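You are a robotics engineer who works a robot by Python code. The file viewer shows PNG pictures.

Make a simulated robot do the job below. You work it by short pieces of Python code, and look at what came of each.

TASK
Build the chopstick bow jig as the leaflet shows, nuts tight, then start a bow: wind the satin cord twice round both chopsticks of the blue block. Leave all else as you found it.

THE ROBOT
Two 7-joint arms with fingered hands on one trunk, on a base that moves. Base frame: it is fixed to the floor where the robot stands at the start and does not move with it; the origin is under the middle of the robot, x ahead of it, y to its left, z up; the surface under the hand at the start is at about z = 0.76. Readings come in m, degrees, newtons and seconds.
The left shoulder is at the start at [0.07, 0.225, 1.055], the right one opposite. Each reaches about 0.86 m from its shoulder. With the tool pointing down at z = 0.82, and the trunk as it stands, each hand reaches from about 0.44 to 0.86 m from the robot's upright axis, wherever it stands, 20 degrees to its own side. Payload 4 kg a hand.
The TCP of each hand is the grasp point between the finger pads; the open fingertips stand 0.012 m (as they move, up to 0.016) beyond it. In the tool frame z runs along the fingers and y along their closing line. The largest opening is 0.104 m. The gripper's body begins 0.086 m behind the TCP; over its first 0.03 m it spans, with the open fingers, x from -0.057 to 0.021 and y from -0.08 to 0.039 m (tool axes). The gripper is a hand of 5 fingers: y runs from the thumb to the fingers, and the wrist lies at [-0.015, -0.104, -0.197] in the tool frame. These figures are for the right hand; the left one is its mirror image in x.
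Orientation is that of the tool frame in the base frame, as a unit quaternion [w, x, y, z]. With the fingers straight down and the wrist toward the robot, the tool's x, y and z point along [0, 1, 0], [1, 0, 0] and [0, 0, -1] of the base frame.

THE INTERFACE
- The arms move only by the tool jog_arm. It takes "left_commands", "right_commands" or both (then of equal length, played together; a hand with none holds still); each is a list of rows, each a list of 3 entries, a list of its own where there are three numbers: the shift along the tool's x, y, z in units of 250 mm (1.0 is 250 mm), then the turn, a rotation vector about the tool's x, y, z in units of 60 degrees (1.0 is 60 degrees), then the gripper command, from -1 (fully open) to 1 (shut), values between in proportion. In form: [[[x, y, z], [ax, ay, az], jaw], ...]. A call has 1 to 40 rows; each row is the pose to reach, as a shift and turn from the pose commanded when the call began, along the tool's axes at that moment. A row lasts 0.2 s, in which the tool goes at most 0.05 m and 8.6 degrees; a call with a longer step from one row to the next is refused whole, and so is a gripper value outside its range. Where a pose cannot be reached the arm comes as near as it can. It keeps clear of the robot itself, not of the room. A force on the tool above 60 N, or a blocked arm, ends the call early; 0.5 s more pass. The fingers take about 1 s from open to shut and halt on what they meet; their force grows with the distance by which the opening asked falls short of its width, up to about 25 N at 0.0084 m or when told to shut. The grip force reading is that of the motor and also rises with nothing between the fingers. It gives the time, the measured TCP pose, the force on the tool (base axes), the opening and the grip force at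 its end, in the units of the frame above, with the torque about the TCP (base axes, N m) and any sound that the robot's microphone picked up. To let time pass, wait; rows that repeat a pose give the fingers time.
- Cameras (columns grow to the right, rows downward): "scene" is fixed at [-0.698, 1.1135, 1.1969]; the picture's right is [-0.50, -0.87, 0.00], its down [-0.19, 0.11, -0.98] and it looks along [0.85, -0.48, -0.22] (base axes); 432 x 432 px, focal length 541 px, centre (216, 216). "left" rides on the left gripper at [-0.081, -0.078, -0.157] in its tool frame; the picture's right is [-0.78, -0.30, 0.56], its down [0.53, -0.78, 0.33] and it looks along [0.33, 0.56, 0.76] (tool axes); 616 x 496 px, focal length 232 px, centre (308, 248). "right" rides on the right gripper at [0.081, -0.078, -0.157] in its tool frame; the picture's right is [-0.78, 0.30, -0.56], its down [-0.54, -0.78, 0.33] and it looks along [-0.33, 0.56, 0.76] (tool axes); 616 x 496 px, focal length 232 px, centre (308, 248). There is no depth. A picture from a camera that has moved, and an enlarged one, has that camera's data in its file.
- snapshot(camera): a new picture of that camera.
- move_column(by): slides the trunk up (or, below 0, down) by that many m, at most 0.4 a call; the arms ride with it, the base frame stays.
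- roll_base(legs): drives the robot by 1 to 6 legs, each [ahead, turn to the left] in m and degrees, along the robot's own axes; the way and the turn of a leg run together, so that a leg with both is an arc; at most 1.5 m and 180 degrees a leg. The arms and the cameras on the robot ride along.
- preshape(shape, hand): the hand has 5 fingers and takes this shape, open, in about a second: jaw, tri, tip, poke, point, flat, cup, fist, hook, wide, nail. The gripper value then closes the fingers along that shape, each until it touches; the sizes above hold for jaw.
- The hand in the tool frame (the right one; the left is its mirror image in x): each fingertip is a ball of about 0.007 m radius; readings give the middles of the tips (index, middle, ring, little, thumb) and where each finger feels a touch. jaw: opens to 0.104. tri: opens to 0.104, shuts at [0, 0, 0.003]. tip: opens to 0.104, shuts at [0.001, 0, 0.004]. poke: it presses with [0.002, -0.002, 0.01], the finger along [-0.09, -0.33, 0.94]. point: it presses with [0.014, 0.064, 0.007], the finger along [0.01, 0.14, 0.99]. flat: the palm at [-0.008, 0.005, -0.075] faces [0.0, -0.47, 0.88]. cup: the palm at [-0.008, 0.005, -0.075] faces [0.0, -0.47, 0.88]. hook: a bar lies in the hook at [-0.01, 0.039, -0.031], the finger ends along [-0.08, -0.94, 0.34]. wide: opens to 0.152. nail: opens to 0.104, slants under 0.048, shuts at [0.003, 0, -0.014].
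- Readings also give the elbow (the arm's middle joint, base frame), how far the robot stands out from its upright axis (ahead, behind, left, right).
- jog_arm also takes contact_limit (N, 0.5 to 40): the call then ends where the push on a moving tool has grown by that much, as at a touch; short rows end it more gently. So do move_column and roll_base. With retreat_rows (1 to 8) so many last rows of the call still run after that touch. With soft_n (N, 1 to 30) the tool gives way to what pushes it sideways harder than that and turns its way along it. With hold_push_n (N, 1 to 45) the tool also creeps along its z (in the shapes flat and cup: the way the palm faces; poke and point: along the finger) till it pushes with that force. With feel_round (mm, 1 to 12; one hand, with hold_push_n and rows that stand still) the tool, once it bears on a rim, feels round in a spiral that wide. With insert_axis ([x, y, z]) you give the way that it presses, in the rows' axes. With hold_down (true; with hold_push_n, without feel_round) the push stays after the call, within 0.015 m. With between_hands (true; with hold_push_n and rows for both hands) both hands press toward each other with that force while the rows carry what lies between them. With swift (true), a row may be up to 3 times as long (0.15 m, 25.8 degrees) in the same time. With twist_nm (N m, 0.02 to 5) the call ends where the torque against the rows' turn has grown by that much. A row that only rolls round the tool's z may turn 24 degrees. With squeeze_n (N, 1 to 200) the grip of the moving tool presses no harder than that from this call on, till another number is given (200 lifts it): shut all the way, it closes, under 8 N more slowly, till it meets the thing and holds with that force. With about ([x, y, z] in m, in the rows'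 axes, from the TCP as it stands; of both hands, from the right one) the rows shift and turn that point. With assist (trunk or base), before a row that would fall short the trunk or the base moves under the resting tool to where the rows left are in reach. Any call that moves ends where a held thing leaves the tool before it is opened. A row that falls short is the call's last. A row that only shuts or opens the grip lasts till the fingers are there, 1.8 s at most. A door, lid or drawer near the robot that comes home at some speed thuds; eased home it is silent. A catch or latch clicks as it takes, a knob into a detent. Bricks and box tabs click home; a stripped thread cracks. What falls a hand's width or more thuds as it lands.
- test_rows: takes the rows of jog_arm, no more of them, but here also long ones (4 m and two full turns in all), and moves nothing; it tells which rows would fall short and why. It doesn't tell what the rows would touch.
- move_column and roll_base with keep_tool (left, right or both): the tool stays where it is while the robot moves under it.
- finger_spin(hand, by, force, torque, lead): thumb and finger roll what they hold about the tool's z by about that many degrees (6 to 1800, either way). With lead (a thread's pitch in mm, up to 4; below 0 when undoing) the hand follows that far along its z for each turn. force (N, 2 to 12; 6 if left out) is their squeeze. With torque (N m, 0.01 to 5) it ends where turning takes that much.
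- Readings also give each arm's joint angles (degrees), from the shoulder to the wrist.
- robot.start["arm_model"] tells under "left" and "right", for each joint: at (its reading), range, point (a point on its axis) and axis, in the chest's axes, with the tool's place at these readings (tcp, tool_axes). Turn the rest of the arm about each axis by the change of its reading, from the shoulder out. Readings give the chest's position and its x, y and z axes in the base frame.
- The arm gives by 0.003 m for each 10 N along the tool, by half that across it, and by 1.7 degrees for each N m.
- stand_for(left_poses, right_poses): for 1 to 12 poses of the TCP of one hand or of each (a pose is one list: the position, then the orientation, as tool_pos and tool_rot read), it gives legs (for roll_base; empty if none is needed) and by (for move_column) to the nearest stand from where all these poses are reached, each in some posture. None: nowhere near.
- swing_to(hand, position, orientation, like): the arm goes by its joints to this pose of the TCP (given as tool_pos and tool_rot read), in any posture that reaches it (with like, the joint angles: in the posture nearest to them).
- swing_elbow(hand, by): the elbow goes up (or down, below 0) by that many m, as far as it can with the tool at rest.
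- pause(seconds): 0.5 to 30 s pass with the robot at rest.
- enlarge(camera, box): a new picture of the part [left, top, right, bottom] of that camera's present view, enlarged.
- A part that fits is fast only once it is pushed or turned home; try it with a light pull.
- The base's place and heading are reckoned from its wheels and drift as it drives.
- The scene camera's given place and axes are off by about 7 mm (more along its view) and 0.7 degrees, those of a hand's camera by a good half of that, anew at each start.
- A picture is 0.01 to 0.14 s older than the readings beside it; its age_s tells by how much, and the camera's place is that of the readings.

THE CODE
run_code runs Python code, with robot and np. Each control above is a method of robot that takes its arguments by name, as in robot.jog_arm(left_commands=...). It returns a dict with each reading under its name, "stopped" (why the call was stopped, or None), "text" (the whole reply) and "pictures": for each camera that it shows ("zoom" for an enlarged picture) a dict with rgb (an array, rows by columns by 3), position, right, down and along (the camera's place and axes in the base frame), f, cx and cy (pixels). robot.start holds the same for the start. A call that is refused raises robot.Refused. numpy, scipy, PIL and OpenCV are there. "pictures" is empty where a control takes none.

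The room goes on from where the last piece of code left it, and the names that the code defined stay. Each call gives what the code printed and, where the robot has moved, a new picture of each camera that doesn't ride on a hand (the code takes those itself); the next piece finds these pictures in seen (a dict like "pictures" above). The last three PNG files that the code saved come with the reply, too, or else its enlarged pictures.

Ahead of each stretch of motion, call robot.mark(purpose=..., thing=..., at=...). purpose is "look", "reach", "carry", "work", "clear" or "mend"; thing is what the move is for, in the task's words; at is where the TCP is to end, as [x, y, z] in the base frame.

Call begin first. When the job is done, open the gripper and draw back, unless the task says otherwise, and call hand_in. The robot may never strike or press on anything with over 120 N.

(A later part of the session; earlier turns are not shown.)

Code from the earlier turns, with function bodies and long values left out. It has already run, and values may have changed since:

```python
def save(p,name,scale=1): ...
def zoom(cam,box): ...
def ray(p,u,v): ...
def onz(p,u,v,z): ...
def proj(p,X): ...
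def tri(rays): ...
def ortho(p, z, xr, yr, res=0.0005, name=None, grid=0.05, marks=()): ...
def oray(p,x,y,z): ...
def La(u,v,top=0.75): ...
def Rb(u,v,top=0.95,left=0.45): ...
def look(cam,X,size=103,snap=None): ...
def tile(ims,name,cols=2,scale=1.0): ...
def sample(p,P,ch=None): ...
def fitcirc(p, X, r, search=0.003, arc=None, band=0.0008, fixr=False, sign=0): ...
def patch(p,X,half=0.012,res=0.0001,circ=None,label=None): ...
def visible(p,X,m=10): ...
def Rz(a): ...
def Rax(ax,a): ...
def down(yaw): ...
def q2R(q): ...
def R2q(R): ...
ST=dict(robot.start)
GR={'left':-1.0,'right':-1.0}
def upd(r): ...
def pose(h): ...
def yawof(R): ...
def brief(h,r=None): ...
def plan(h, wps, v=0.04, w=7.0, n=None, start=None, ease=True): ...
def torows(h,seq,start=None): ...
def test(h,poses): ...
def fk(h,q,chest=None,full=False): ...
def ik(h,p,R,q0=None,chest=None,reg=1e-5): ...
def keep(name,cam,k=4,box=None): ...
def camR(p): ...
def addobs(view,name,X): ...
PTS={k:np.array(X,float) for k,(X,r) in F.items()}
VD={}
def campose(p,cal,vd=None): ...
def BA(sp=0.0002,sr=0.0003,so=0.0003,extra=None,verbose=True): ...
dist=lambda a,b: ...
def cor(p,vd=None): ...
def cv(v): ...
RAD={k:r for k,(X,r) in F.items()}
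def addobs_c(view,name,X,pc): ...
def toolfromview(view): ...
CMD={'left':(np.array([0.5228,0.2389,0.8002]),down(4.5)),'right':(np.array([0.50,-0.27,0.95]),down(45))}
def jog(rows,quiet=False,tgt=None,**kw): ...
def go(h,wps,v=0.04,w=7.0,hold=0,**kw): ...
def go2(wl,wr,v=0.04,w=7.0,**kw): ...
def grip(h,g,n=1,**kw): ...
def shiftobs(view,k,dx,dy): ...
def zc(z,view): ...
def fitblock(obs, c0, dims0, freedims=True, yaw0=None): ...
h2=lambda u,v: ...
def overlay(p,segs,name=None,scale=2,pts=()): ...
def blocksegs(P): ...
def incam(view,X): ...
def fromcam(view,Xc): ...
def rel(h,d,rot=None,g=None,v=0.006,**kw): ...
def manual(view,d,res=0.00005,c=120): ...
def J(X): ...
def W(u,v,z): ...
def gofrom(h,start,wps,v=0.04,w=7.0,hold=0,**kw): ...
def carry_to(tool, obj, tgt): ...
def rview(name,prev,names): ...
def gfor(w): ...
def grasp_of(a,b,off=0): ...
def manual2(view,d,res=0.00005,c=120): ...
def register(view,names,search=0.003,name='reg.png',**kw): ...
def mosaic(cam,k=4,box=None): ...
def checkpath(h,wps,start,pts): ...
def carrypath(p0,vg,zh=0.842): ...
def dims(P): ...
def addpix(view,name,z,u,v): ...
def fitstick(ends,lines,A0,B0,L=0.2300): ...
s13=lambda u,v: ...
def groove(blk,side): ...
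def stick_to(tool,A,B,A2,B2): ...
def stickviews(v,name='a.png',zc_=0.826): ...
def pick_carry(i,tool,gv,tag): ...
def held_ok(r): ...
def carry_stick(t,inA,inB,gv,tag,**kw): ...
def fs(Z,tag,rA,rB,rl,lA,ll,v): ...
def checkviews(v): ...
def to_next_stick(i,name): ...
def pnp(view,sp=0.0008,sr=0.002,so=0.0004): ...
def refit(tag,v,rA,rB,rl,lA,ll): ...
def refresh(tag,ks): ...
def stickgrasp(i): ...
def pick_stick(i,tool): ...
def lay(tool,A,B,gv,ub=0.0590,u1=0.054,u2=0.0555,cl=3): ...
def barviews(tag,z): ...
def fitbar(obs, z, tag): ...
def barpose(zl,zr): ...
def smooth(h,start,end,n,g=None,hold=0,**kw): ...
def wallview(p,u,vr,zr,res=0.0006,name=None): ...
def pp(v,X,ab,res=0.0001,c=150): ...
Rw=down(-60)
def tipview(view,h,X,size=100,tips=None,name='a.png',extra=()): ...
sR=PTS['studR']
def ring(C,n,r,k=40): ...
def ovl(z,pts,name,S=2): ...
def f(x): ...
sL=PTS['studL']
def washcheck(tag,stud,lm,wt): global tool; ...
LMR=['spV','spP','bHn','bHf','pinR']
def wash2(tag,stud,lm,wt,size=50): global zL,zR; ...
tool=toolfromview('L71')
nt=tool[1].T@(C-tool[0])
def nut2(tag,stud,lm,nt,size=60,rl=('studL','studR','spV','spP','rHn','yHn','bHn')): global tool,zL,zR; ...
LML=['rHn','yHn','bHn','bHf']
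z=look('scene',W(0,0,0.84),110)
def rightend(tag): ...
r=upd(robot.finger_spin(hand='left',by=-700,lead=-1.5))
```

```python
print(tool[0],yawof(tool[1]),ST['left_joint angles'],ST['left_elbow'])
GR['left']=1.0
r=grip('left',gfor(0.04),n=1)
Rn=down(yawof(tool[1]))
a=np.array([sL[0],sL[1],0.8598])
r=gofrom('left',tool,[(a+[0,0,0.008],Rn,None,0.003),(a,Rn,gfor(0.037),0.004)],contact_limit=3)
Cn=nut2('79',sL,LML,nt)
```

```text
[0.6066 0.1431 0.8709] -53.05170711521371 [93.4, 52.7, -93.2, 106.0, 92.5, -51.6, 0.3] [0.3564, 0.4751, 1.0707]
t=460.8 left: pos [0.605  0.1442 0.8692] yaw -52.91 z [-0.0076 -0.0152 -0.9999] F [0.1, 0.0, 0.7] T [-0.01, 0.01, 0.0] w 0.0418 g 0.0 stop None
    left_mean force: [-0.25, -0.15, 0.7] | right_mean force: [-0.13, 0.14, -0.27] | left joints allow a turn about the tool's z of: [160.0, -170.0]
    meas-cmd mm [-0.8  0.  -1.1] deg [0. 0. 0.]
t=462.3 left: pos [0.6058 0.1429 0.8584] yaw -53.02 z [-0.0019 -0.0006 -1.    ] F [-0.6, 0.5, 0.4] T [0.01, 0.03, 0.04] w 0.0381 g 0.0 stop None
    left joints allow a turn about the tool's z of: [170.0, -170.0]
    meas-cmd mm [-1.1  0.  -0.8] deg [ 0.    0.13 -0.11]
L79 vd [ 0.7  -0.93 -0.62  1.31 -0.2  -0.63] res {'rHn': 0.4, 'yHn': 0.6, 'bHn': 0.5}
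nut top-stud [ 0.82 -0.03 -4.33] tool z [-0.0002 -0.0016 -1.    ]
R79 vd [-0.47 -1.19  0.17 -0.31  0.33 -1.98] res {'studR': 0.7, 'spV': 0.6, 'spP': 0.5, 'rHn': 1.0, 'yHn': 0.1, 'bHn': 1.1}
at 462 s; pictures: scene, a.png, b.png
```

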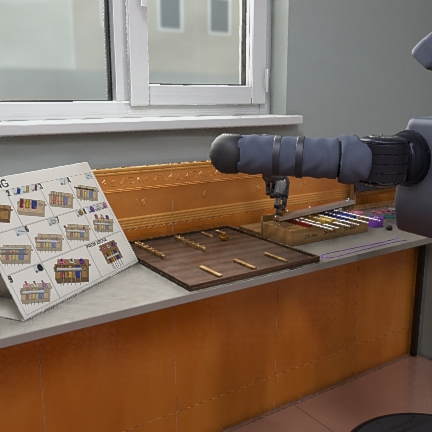

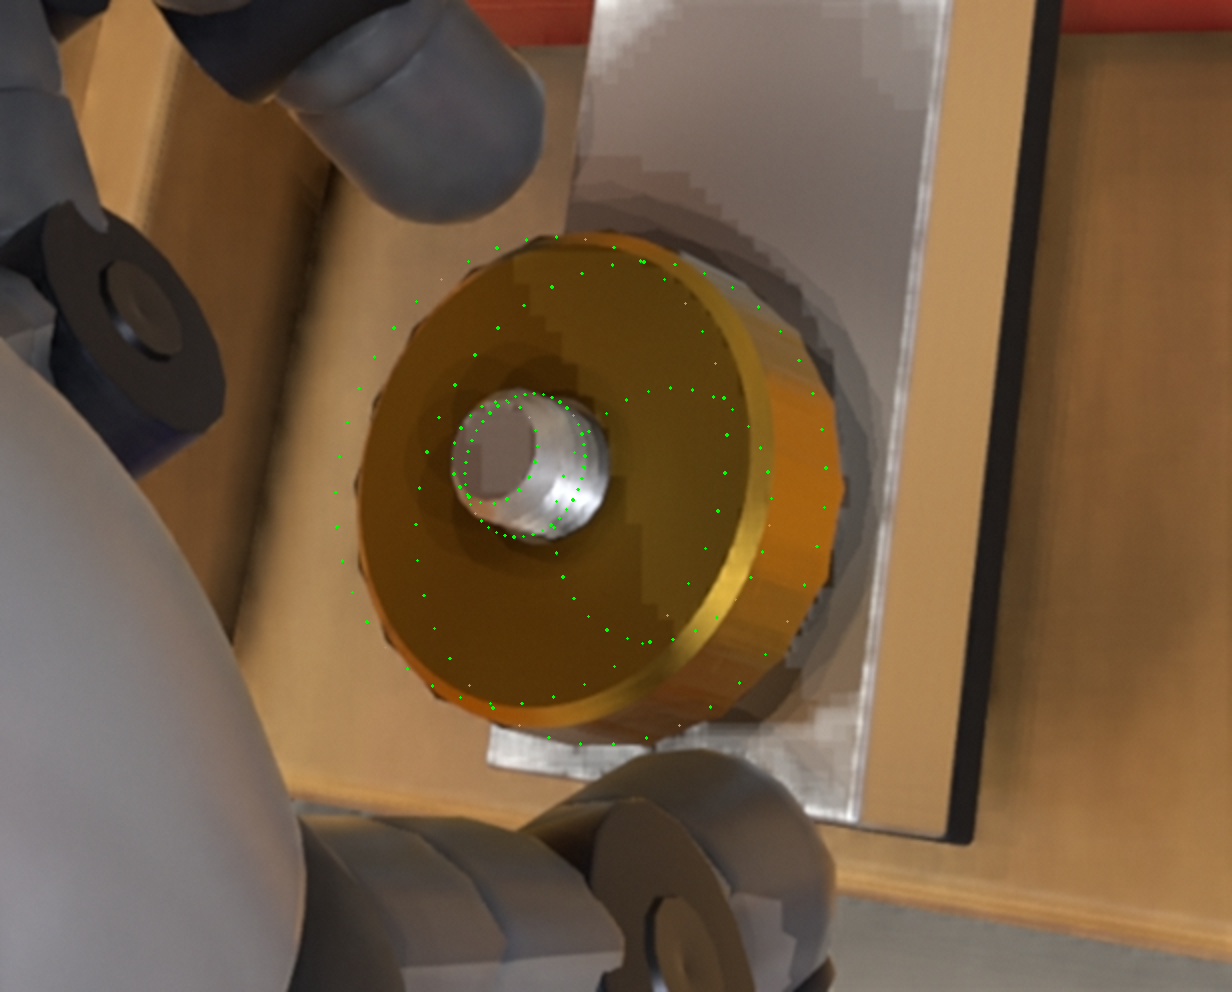

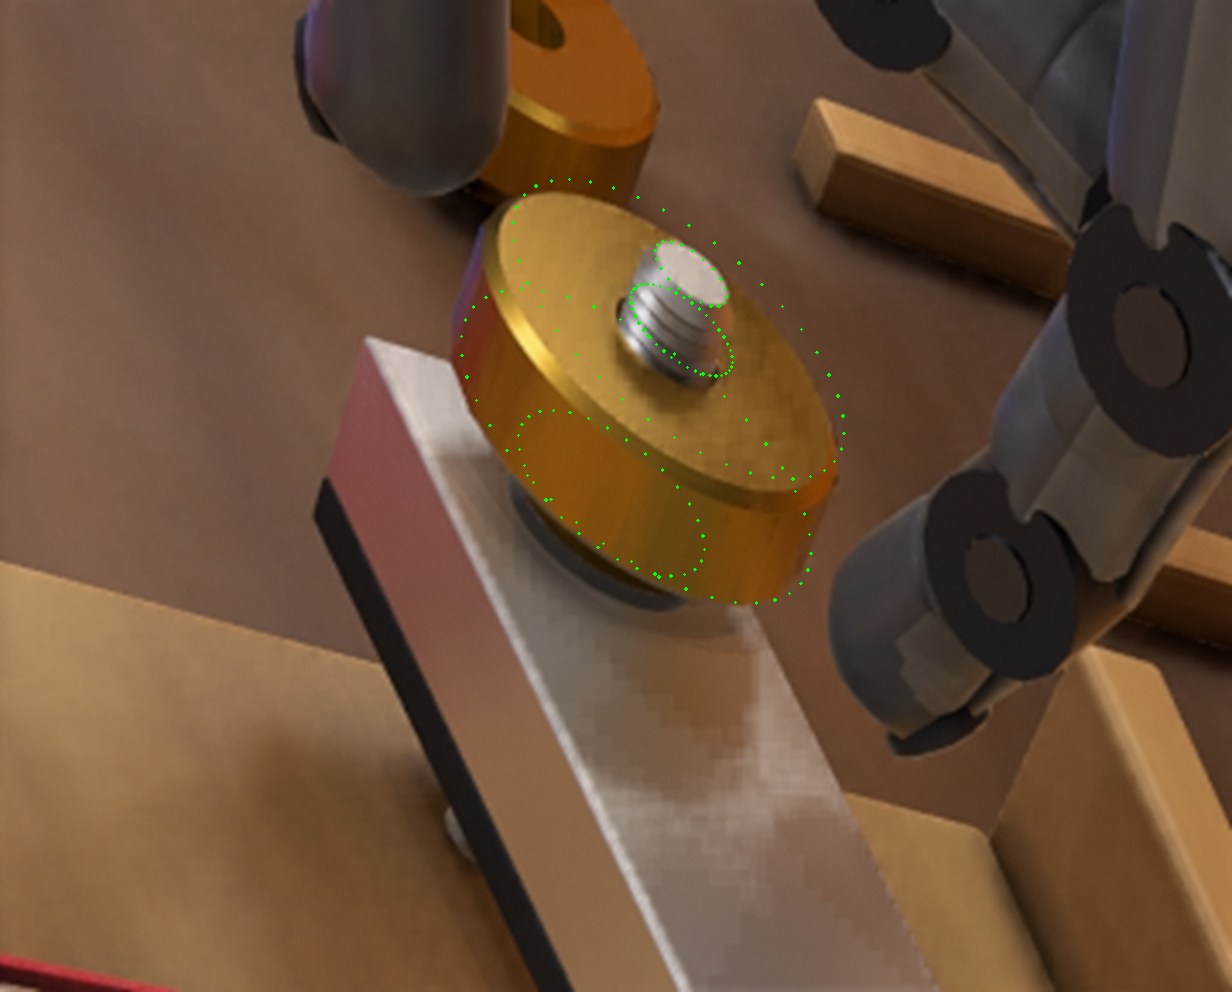

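```python
def spin(**kw):
    r=upd(robot.finger_spin(hand='left',**kw))
    print([l for l in r['text'].split('\n') if l.startswith(('time','left_tool_pos','left_width','left_wrist','left_ft'))], round(yawof(pose('left')[1]),1), r['text'].split('chest axes')[1].split('\n')[1:])
    CMD['left']=pose('left'); GR['left']=gfor(r['left_width']); return r
r=spin(by=-400)
Cn=nut2('80',sL,LML,nt)
rightend('80')
```

```text
['time_s: 489.0', 'left_tool_pos: [0.6058, 0.1418, 0.8588]', 'left_ft_force: [-0.6, 0.1, 1.2]', 'left_wrist_torque: [0.02, -0.04, -0.01]', 'left_width: 0.0307'] -53.0 ['fingers rolled: -401.0', 'strokes: 12']
L80 vd [ 0.72 -0.92  1.03  0.42 -0.16  0.65] res {'rHn': 0.4, 'yHn': 0.4, 'bHn': 0.3, 'bHf': 0.7}
nut top-stud [ 0.14  0.39 -4.58] tool z [-0.001   0.0001 -1.    ]
R80 vd [-0.33 -1.2   0.04 -0.07  0.44 -1.84] res {'studR': 0.5, 'spV': 0.5, 'spP': 0.6, 'rHn': 0.9, 'yHn': 0.1, 'bHn': 1.1}
R80 vd [-0.33 -1.21  0.04 -0.05  0.43 -1.82] res {'studR': 0.5, 'spV': 0.5, 'spP': 0.6, 'rHn': 0.9, 'yHn': 0.1, 'bHn': 1.1}
right washer top z 0.8467499999999998
at 489 s; pictures: scene, a.png, b.png, c.png
```

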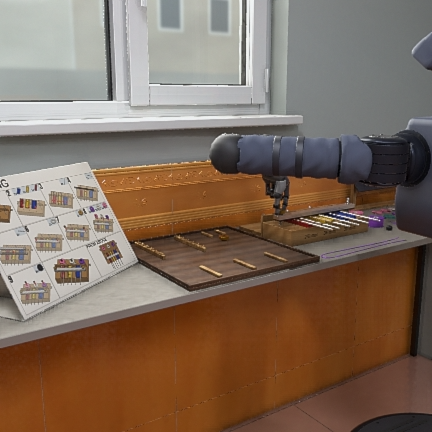

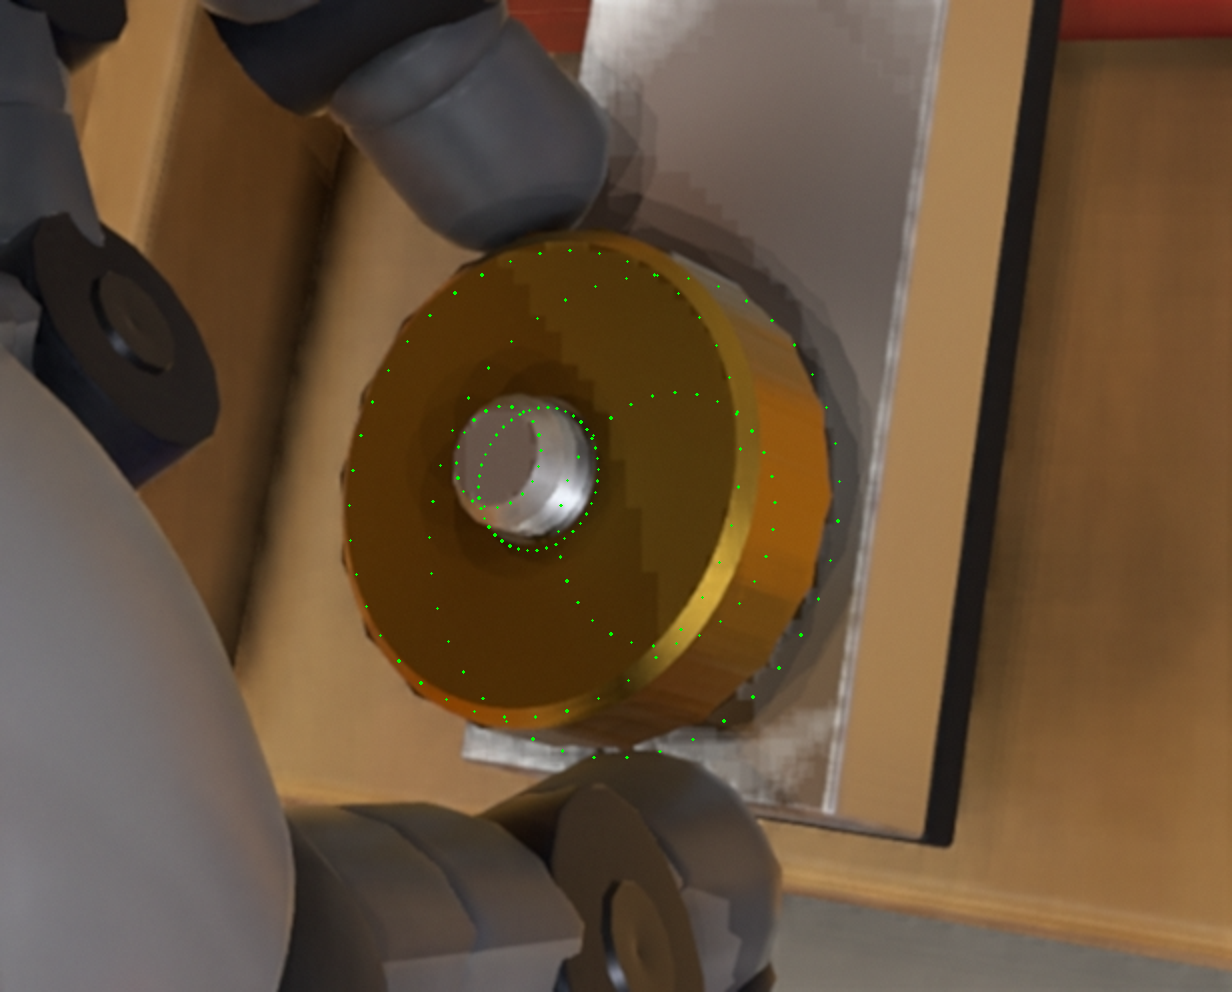

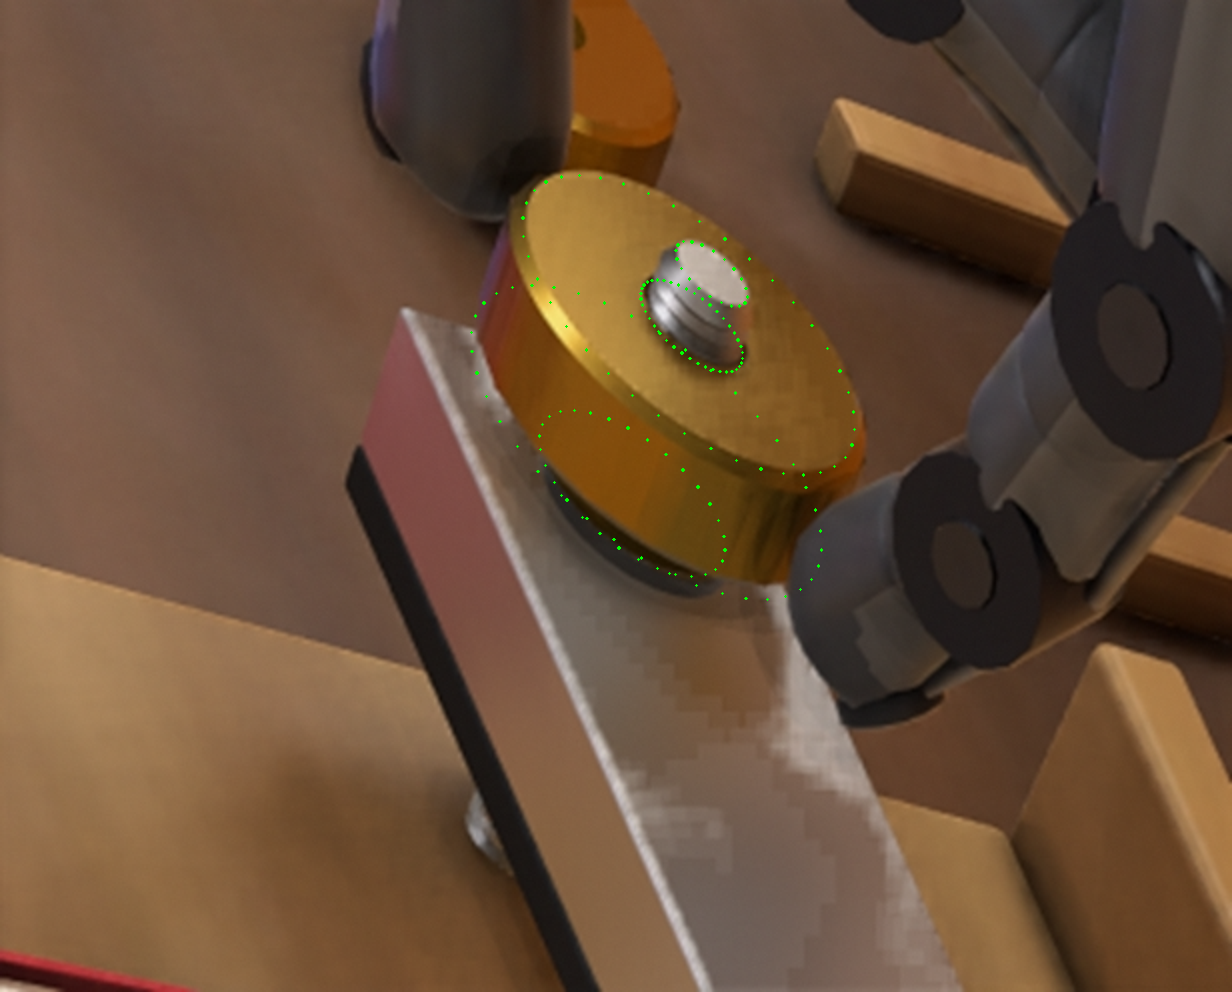

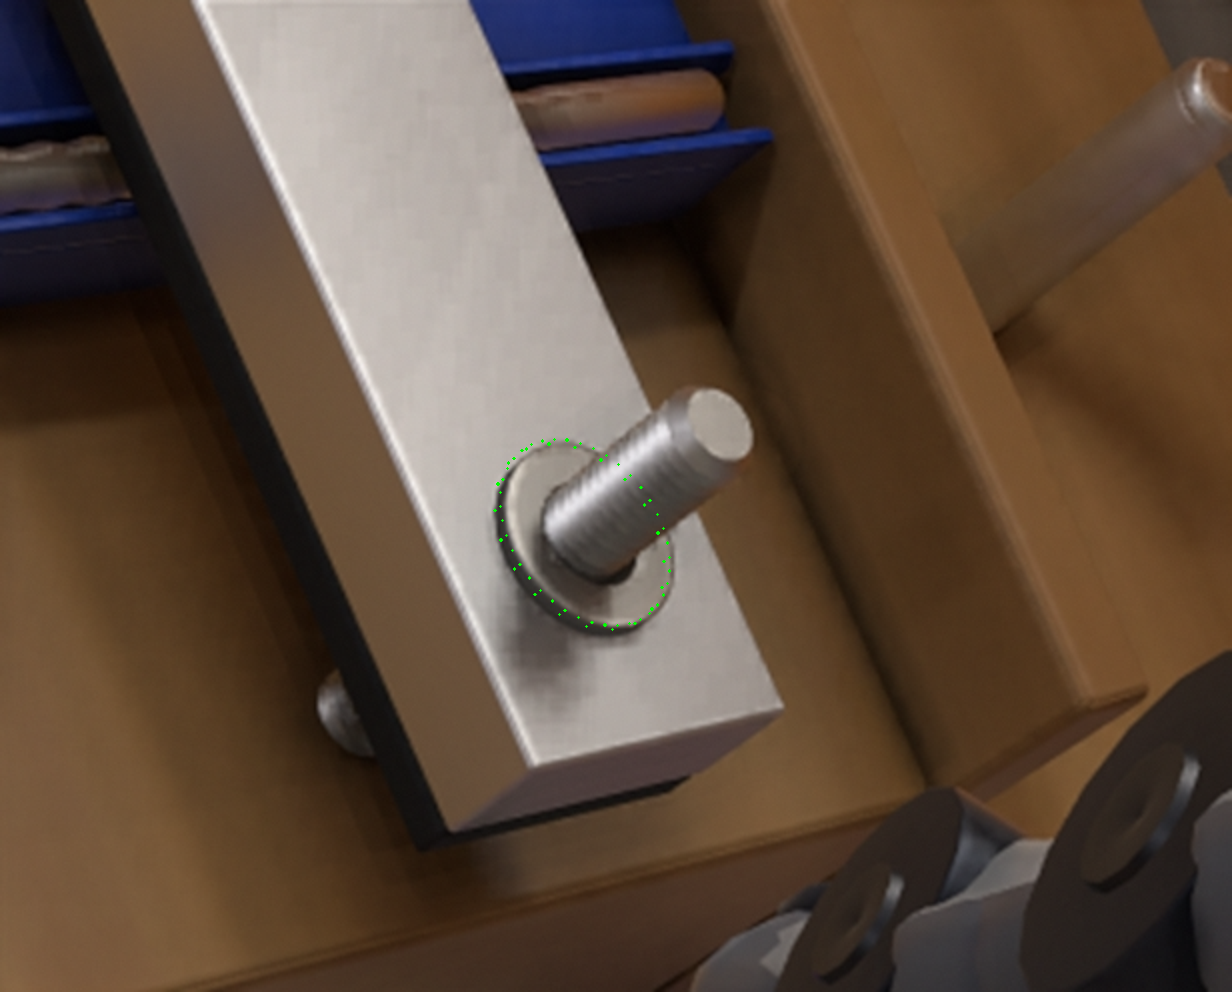

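```python
nL=PTS['nutL'].copy(); tgN=np.array([nL[0],nL[1],0.7847])
robot.mark(purpose='clear',thing='thumb nut',at=[float(a) for a in tool[0]+[0,0,0.03]])
GR['left']=gfor(0.034)
r=gofrom('left',tool,[(tool[0]+[0,0,0.004],None,gfor(0.042),0.004),(tool[0]+[0,0,0.028],None,gfor(0.042),0.012)])
robot.mark(purpose='reach',thing='thumb nut',at=[float(a) for a in tgN])
r=go('left',[(np.array([0.64,0.22,0.885]),Rw,None,0.03),(tgN+[-0.004,-0.008,0.06],Rw,None,0.03),(tgN+[0,0,0.021],Rw,None,0.016)])
for k in('nutR','washR','washL'): RAD.pop(k,None) if False else None
keep('L81','left'); register('L81',['nutL','rHf','rHn','yHn'],name='c.png',sp=0.0012)
tool=toolfromview('L81'); print(tool[0],pose('left')[0],yawof(tool[1]),tool[1][:,2],'err',tool[1].T@(tgN-tool[0]))
z=tipview('L81','left',tool[0]-[0,0,0.012],120,extra=np.vstack([ring(nL,[0,0,1],0.015),ring(nL-[0,0,0.01],[0,0,1],0.015)]))
```

```text
t=490.5 left: pos [0.6067 0.1429 0.8874] yaw -53.02 z [-0.0013 -0.0025 -1.    ] F [0.5, 0.2, -0.6] T [-0.03, 0.0, -0.02] w 0.0431 g 0.0 stop None
    left joints allow a turn about the tool's z of: [160.0, -170.0]
    meas-cmd mm [0.9 1.1 0.6] deg [-0.11 -0.04  0.  ]
t=492.9 left: pos [0.6703 0.3032 0.8044] yaw -59.73 z [-0.0014 -0.0025 -1.    ] F [0.2, -1.0, -0.2] T [0.0, -0.01, -0.01] w 0.0431 g 0.0 stop None
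    left joints allow a turn about the tool's z of: [80.0, -220.0]
    meas-cmd mm [-0.4 -0.8 -1.3] deg [-0.14  0.08  0.27]
L81 vd [ 1.45  1.03  0.62  0.42 -0.81  0.38] res {'nutL': 0.1}
[0.6726 0.3037 0.8061] [0.6703 0.3032 0.8044] -59.68817098503452 [-0.0014 -0.0026 -1.    ] err [-0.0014 -0.0013  0.0214]
at 493 s; pictures: scene, c.png, a.png
```

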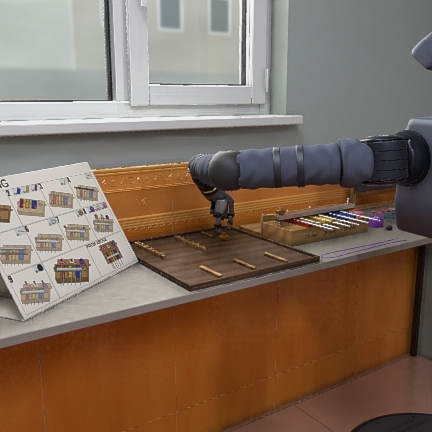

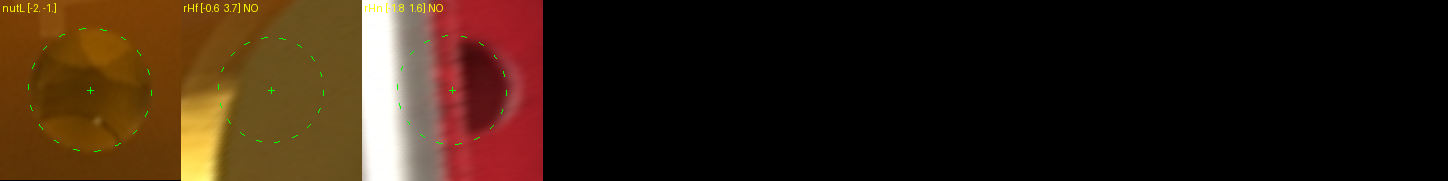

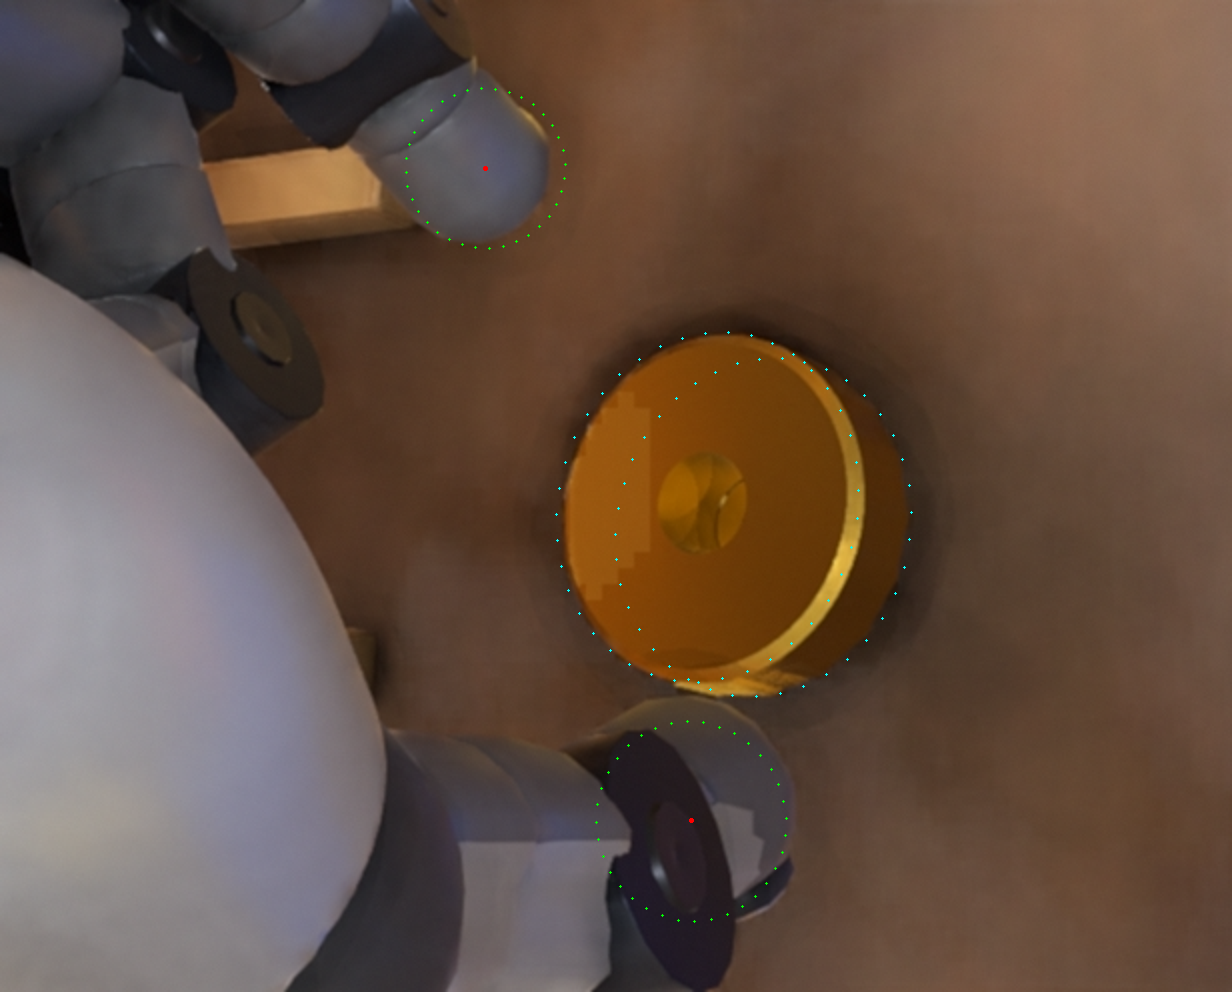

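```python
r=gofrom('left',tool,[(tgN+[0,0,0.008],Rw,gfor(0.040),0.006),(tgN,Rw,gfor(0.038),0.003)],contact_limit=2.5)
keep('L82','left'); register('L82',['nutL'],name=None,sp=0.0012)
tool=toolfromview('L82'); e=tool[1].T@(nL-tool[0]); print(tool[0],pose('left')[0],yawof(tool[1]),tool[1][:,2],'nut top in tool',e)
if abs(e[0])<0.0012 and abs(e[1])<0.002 and abs(e[2]+0.001)<0.002:
    r=grip('left',1.0,n=1,squeeze_n=5)
    t=r.get('left_touch')
    z0=zc(look('left',tool[0],70),'L82')
    C,rr,e=fitcirc(z0,nL,0.0043,search=0.002,band=0.0003); print(C-nL,rr,e)
    nt=tool[1].T@(C-tool[0]); print('nut top in tool',nt)
    if t and t[0] and t[4]:
        robot.mark(purpose='carry',thing='thumb nut',at=[float(sR[0]),float(sR[1]),0.865])
        hov=sR+[0,0,0.0147+0.007]-tool[1]@nt
        r=gofrom('left',tool,[(tool[0]+[0,0,0.016],None,None,0.008),(tool[0]+[0,-0.015,0.085],None,None,0.025),(np.array([0.665,0.17,0.905]),None,None,0.035),(sR+[0.004,0.04,0.042],None,None,0.04),(hov,None,None,0.014)])
        print(r.get('left_touch'))
        Cn=nut2('83',sR,LMR,nt)
```

```text
t=494.4 left: pos [0.6692 0.305  0.7835] yaw -60.09 z [ 0.0023  0.0068 -1.    ] F [-0.9, 0.9, -0.1] T [0.01, -0.02, 0.01] w 0.0392 g 0.1 stop None
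    left joints allow a turn about the tool's z of: [80.0, -220.0]
    meas-cmd mm [ 0.3  0.6 -0.8] deg [ 0.24 -0.05  0.22]
L82 vd [ 0.93  0.01  0.63 -0.04 -0.57  0.07] res {'nutL': 0.1}
[0.671  0.3043 0.7845] [0.6692 0.305  0.7835] -60.153247833993895 [ 0.0039  0.006  -1.    ] nut top in tool [-0.0004  0.0001 -0.0013]
t=495.5 left: pos [0.6692 0.3049 0.7835] yaw -60.09 z [ 0.0023  0.0068 -1.    ] F [0.5, 0.2, 0.2] T [0.0, -0.02, 0.01] w 0.0249 g 5.3 stop None
    left_mean force: [-0.05, 0.02, 0.26] | left_touch: [[0.0006, 0.0151, 0.0036], -, -, -, [-0.001, -0.0146, 0.0034]] | right_mean force: [-0.01, 0.03, -0.18] | left joints allow a turn about the tool's z of: [80.0, -220.0]
    meas-cmd mm [ 0.3  0.5 -0.8] deg [ 0.24 -0.05  0.22]
[ 0.0006 -0.0004  0.    ] 0.004386609556115432 6.001601011854333e-06
nut top in tool [-0.0001  0.0008 -0.0013]
t=500.0 left: pos [ 0.6271 -0.1515  0.8855] yaw -60.09 z [ 0.0023  0.0068 -1.    ] F [0.2, -0.7, -0.4] T [-0.03, 0.02, 0.0] w 0.0244 g 4.6 stop None
    left_touch: [[0.0009, 0.0147, 0.0038], -, -, -, [-0.0003, -0.014, 0.0038]] | left joints allow a turn about the tool's z of: [60.0, -90.0]
    meas-cmd mm [ 0.3  0.6 -1. ] deg [ 0.24 -0.05  0.22]
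[[0.0009, 0.0147, 0.0038], None, None, None, [-0.0003, -0.014, 0.0038]]
L83 vd [ 1.82  0.05 -0.03  0.05 -1.29 -1.02] res {'spV': 0.6, 'spP': 0.2, 'bHn': 0.7, 'bHf': 0.9}
nut top-stud [-0.7  0.5 24.1] tool z [ 0.0029  0.0059 -1.    ]
R83 vd [-0.24 -1.37 -0.06 -0.11  0.44 -1.62] res {'studL': 0.3, 'spV': 0.6, 'spP': 0.6, 'rHn': 0.6, 'yHn': 0.2, 'bHn': 1.5}
at 500 s; pictures: scene, a.png, b.png
```

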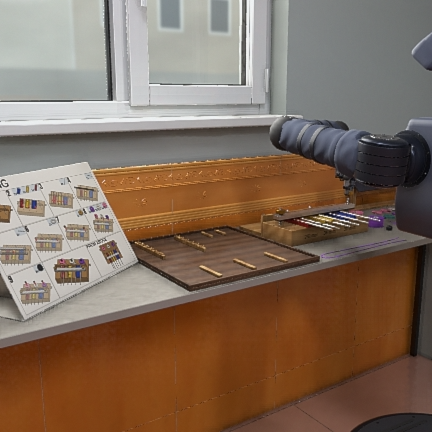

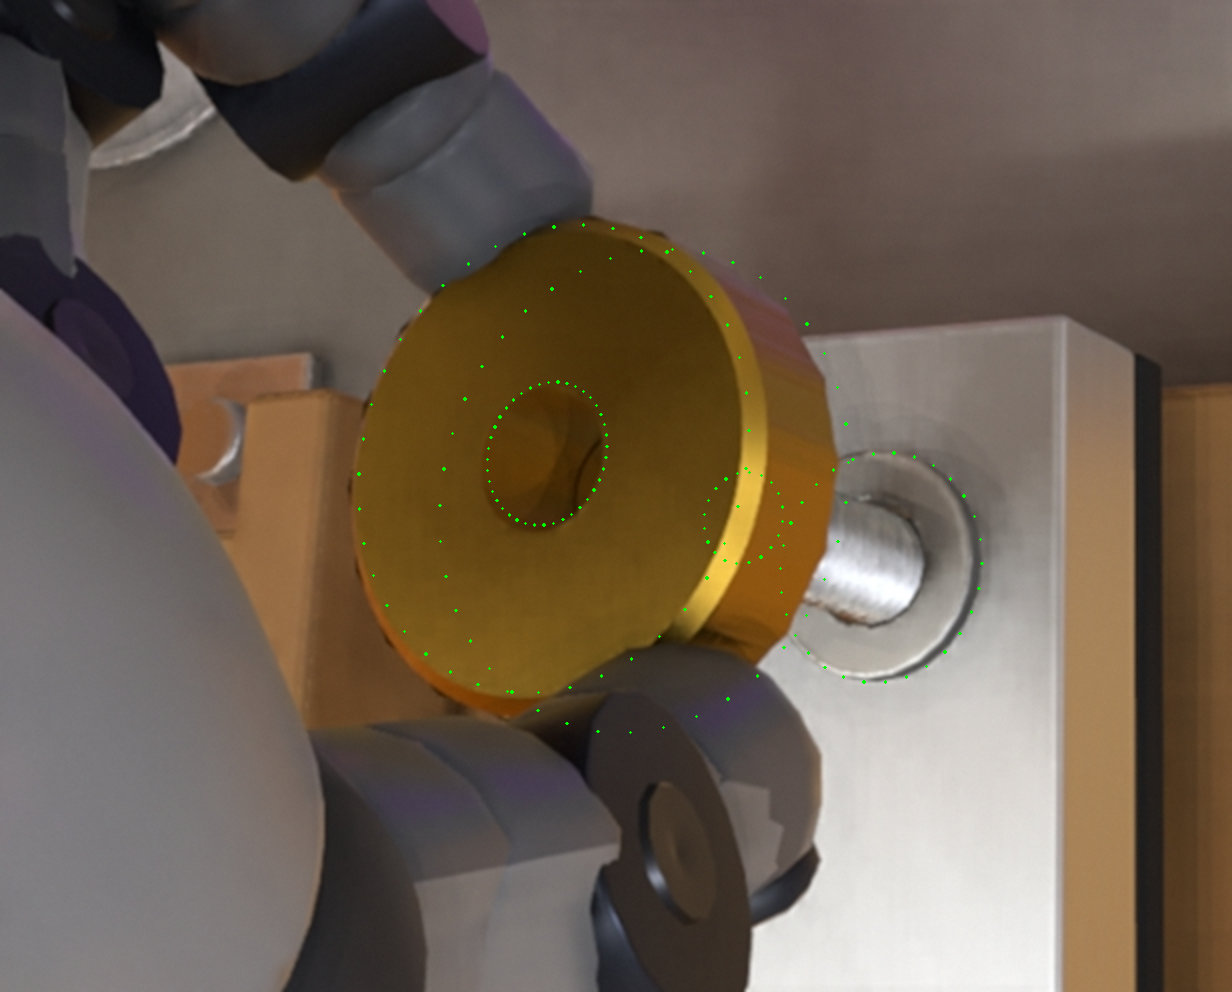

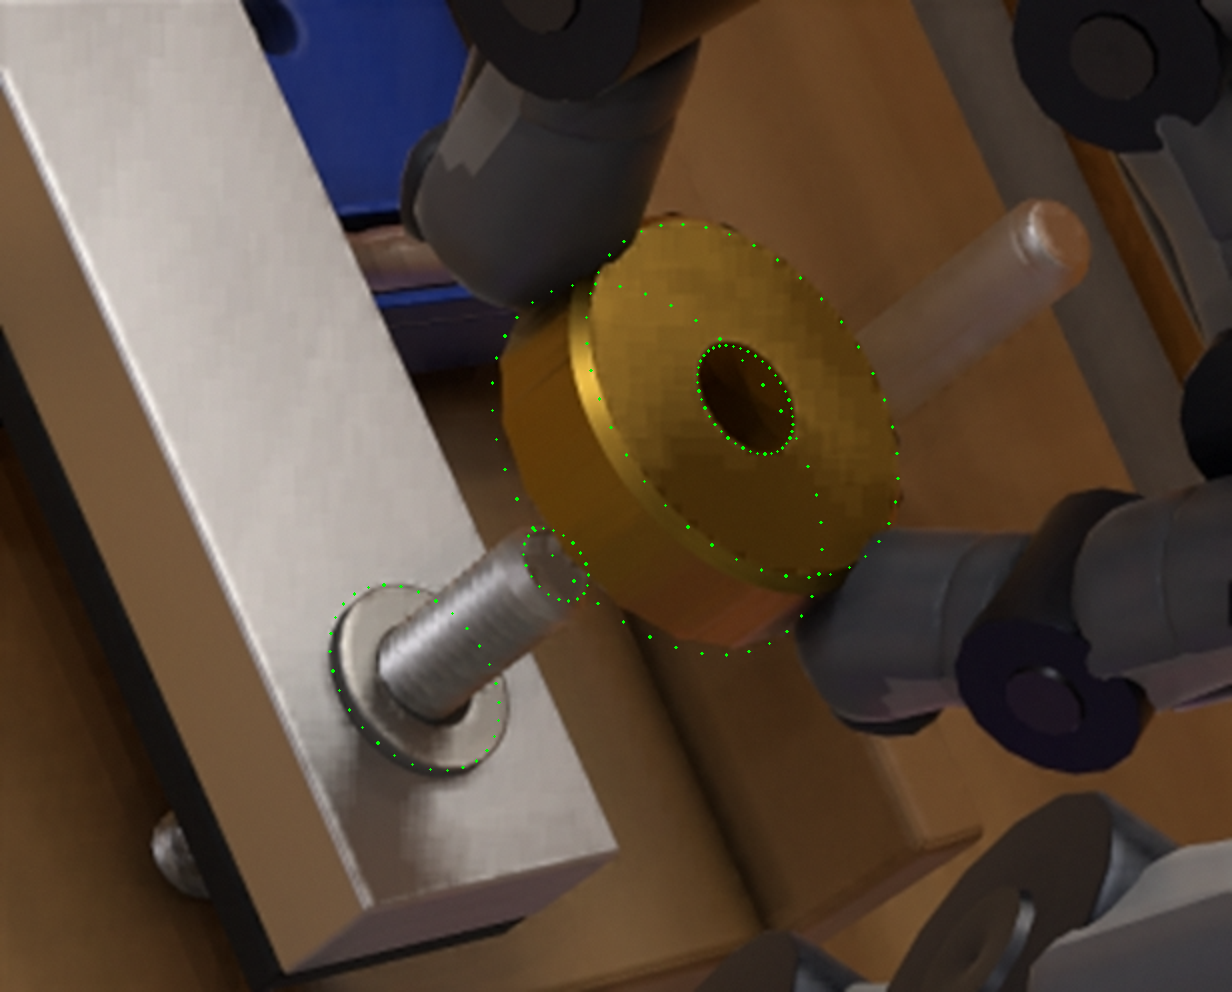

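```python
Rn=down(-60)
a=sR+[0.0001,-0.0001,0.0147+0.003]-Rn@nt
r=gofrom('left',tool,[(a,Rn,None,0.003),(a-[0,0,0.005],Rn,None,0.0015),(a-[0,0,0.014],Rn,None,0.003),(a-[0,0,0.021],Rn,None,0.0012)],contact_limit=2)
print(r.get('left_touch'))
Cn=nut2('84',sR,LMR,nt)
```

```text
t=502.7 left: pos [ 0.6286 -0.1534  0.8652] yaw -60.20 z [-0.0039 -0.001  -1.    ] F [-0.5, -0.9, -2.1] T [-0.02, -0.01, 0.02] w 0.0255 g 5.0 stop stopped in row 11 (left hand): the force on the tool changed by as much as was asked; the commanded pose now lies on the row's line, as far along as the tool got
    left_touch: [[0.001, 0.0143, 0.0044], -, -, -, [-0.0002, -0.014, 0.0034]] | left joints allow a turn about the tool's z of: [60.0, -90.0] | stopped in row 11 (left hand): the force on the tool changed by as much as was asked; the commanded pose now lies on the row's line, as far along as the tool got
    meas-cmd mm [0. 0. 0.] deg [0. 0. 0.]
[[0.001, 0.0143, 0.0044], None, None, None, [-0.0002, -0.014, 0.0034]]
L84 vd [ 1.44  0.62 -0.48  0.88 -0.27  0.23] res {'spV': 0.8, 'spP': 0.5, 'bHn': 0.9, 'bHf': 1.2}
nut top-stud [ 0.3  -0.04  2.3 ] tool z [-0.003  -0.0012 -1.    ]
R84 vd [-0.32 -1.2  -0.17 -0.01  0.39 -1.9 ] res {'studL': 0.3, 'spV': 0.5, 'spP': 0.5, 'rHn': 0.6, 'yHn': 0.2, 'bHn': 1.3}
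at 503 s; pictures: scene, a.png, b.png
```

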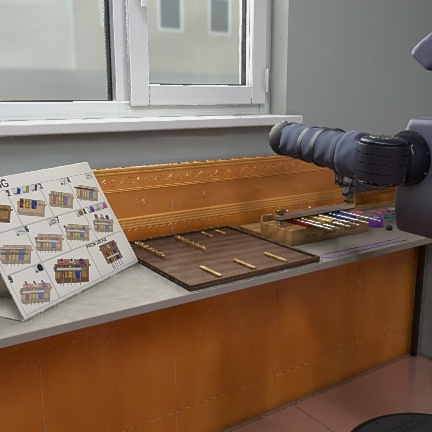

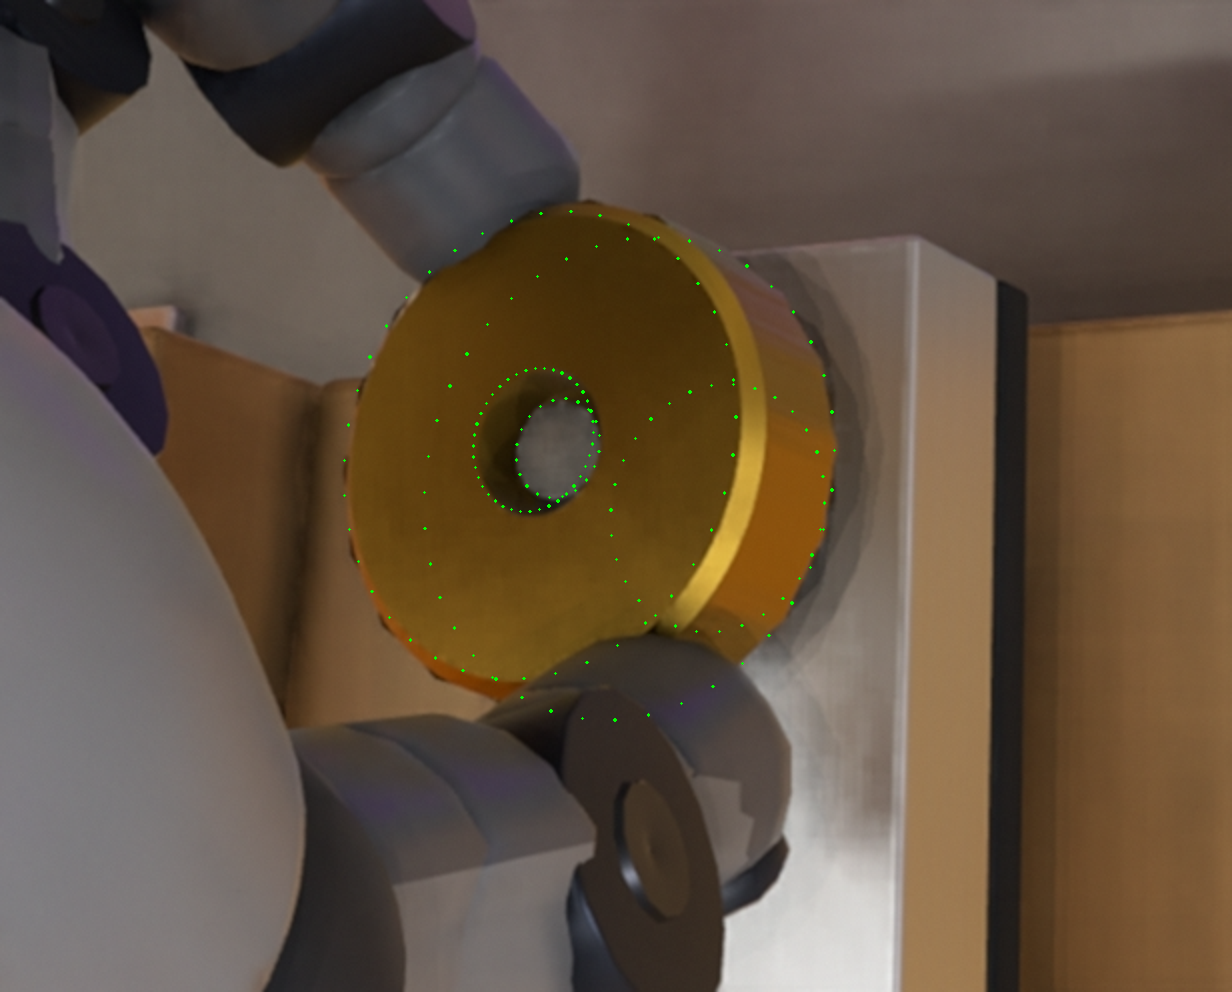

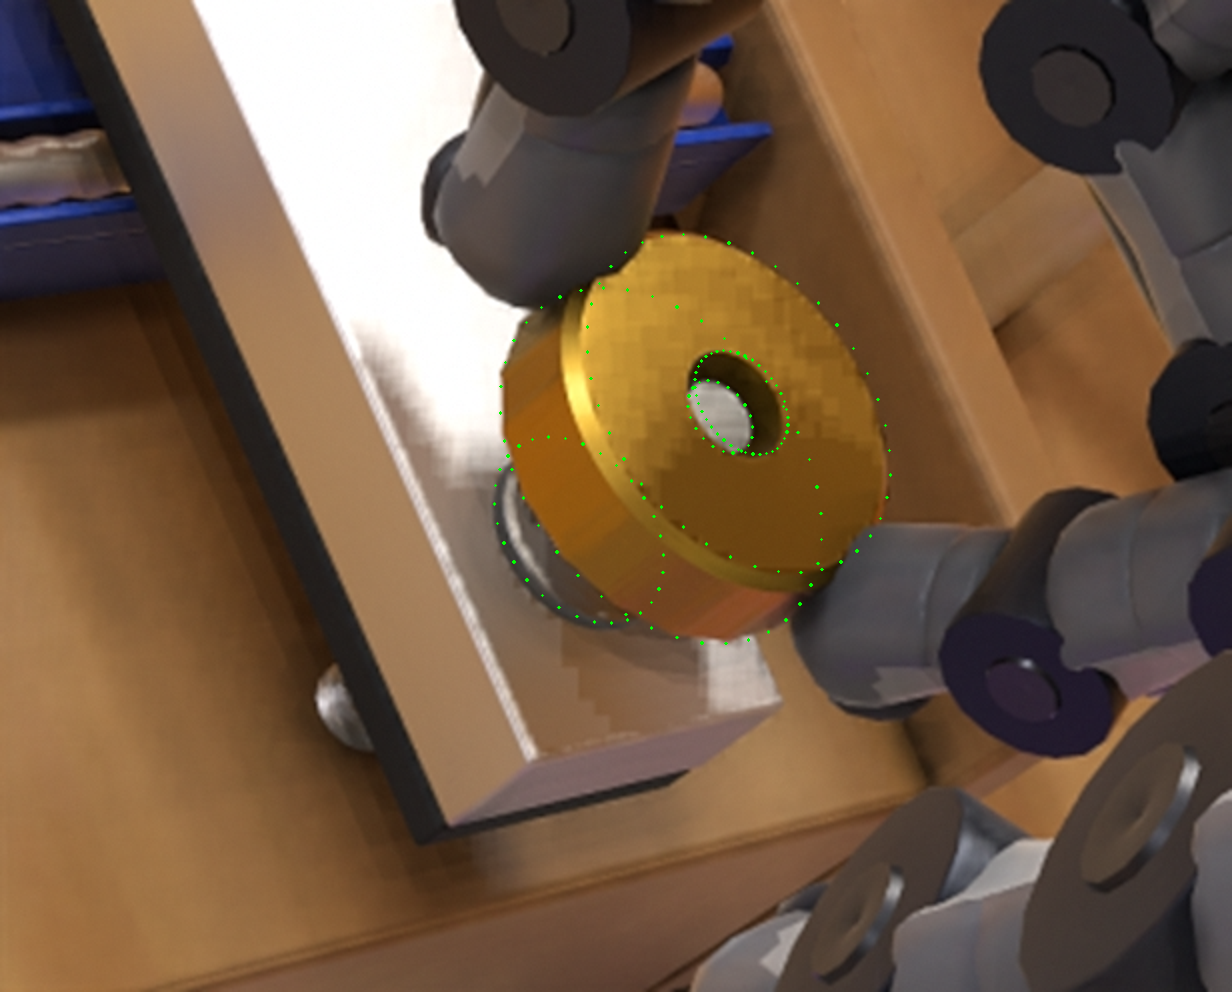

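```python
robot.mark(purpose='work',thing='thumb nut',at=[float(sR[0]),float(sR[1]),0.860])
r=spin(by=1040,lead=1.4,torque=0.1)
Cn=nut2('85',sR,LMR,nt)
```

```text
['time_s: 558.1', 'left_tool_pos: [0.6291, -0.1503, 0.8612]', 'left_ft_force: [-0.1, 0.2, 0.0]', 'left_wrist_torque: [-0.03, -0.01, -0.03]', 'left_width: 0.0353'] -60.1 ['fingers rolled: 1038.0', 'strokes: 28']
L85 vd [ 2.59 -0.68  0.    0.74 -0.15  1.43] res {'spV': 0.8, 'spP': 0.9, 'bHn': 0.8, 'bHf': 1.1}
nut top-stud [ 0.89  0.98 -0.21] tool z [-0.0029 -0.001  -1.    ]
R85 vd [-0.22 -1.27 -0.03 -0.06  0.44 -1.49] res {'studL': 0.3, 'spV': 0.7, 'spP': 0.7, 'rHn': 0.7, 'yHn': 0.4, 'bHn': 1.7}
at 558 s; pictures: scene, a.png, b.png
```

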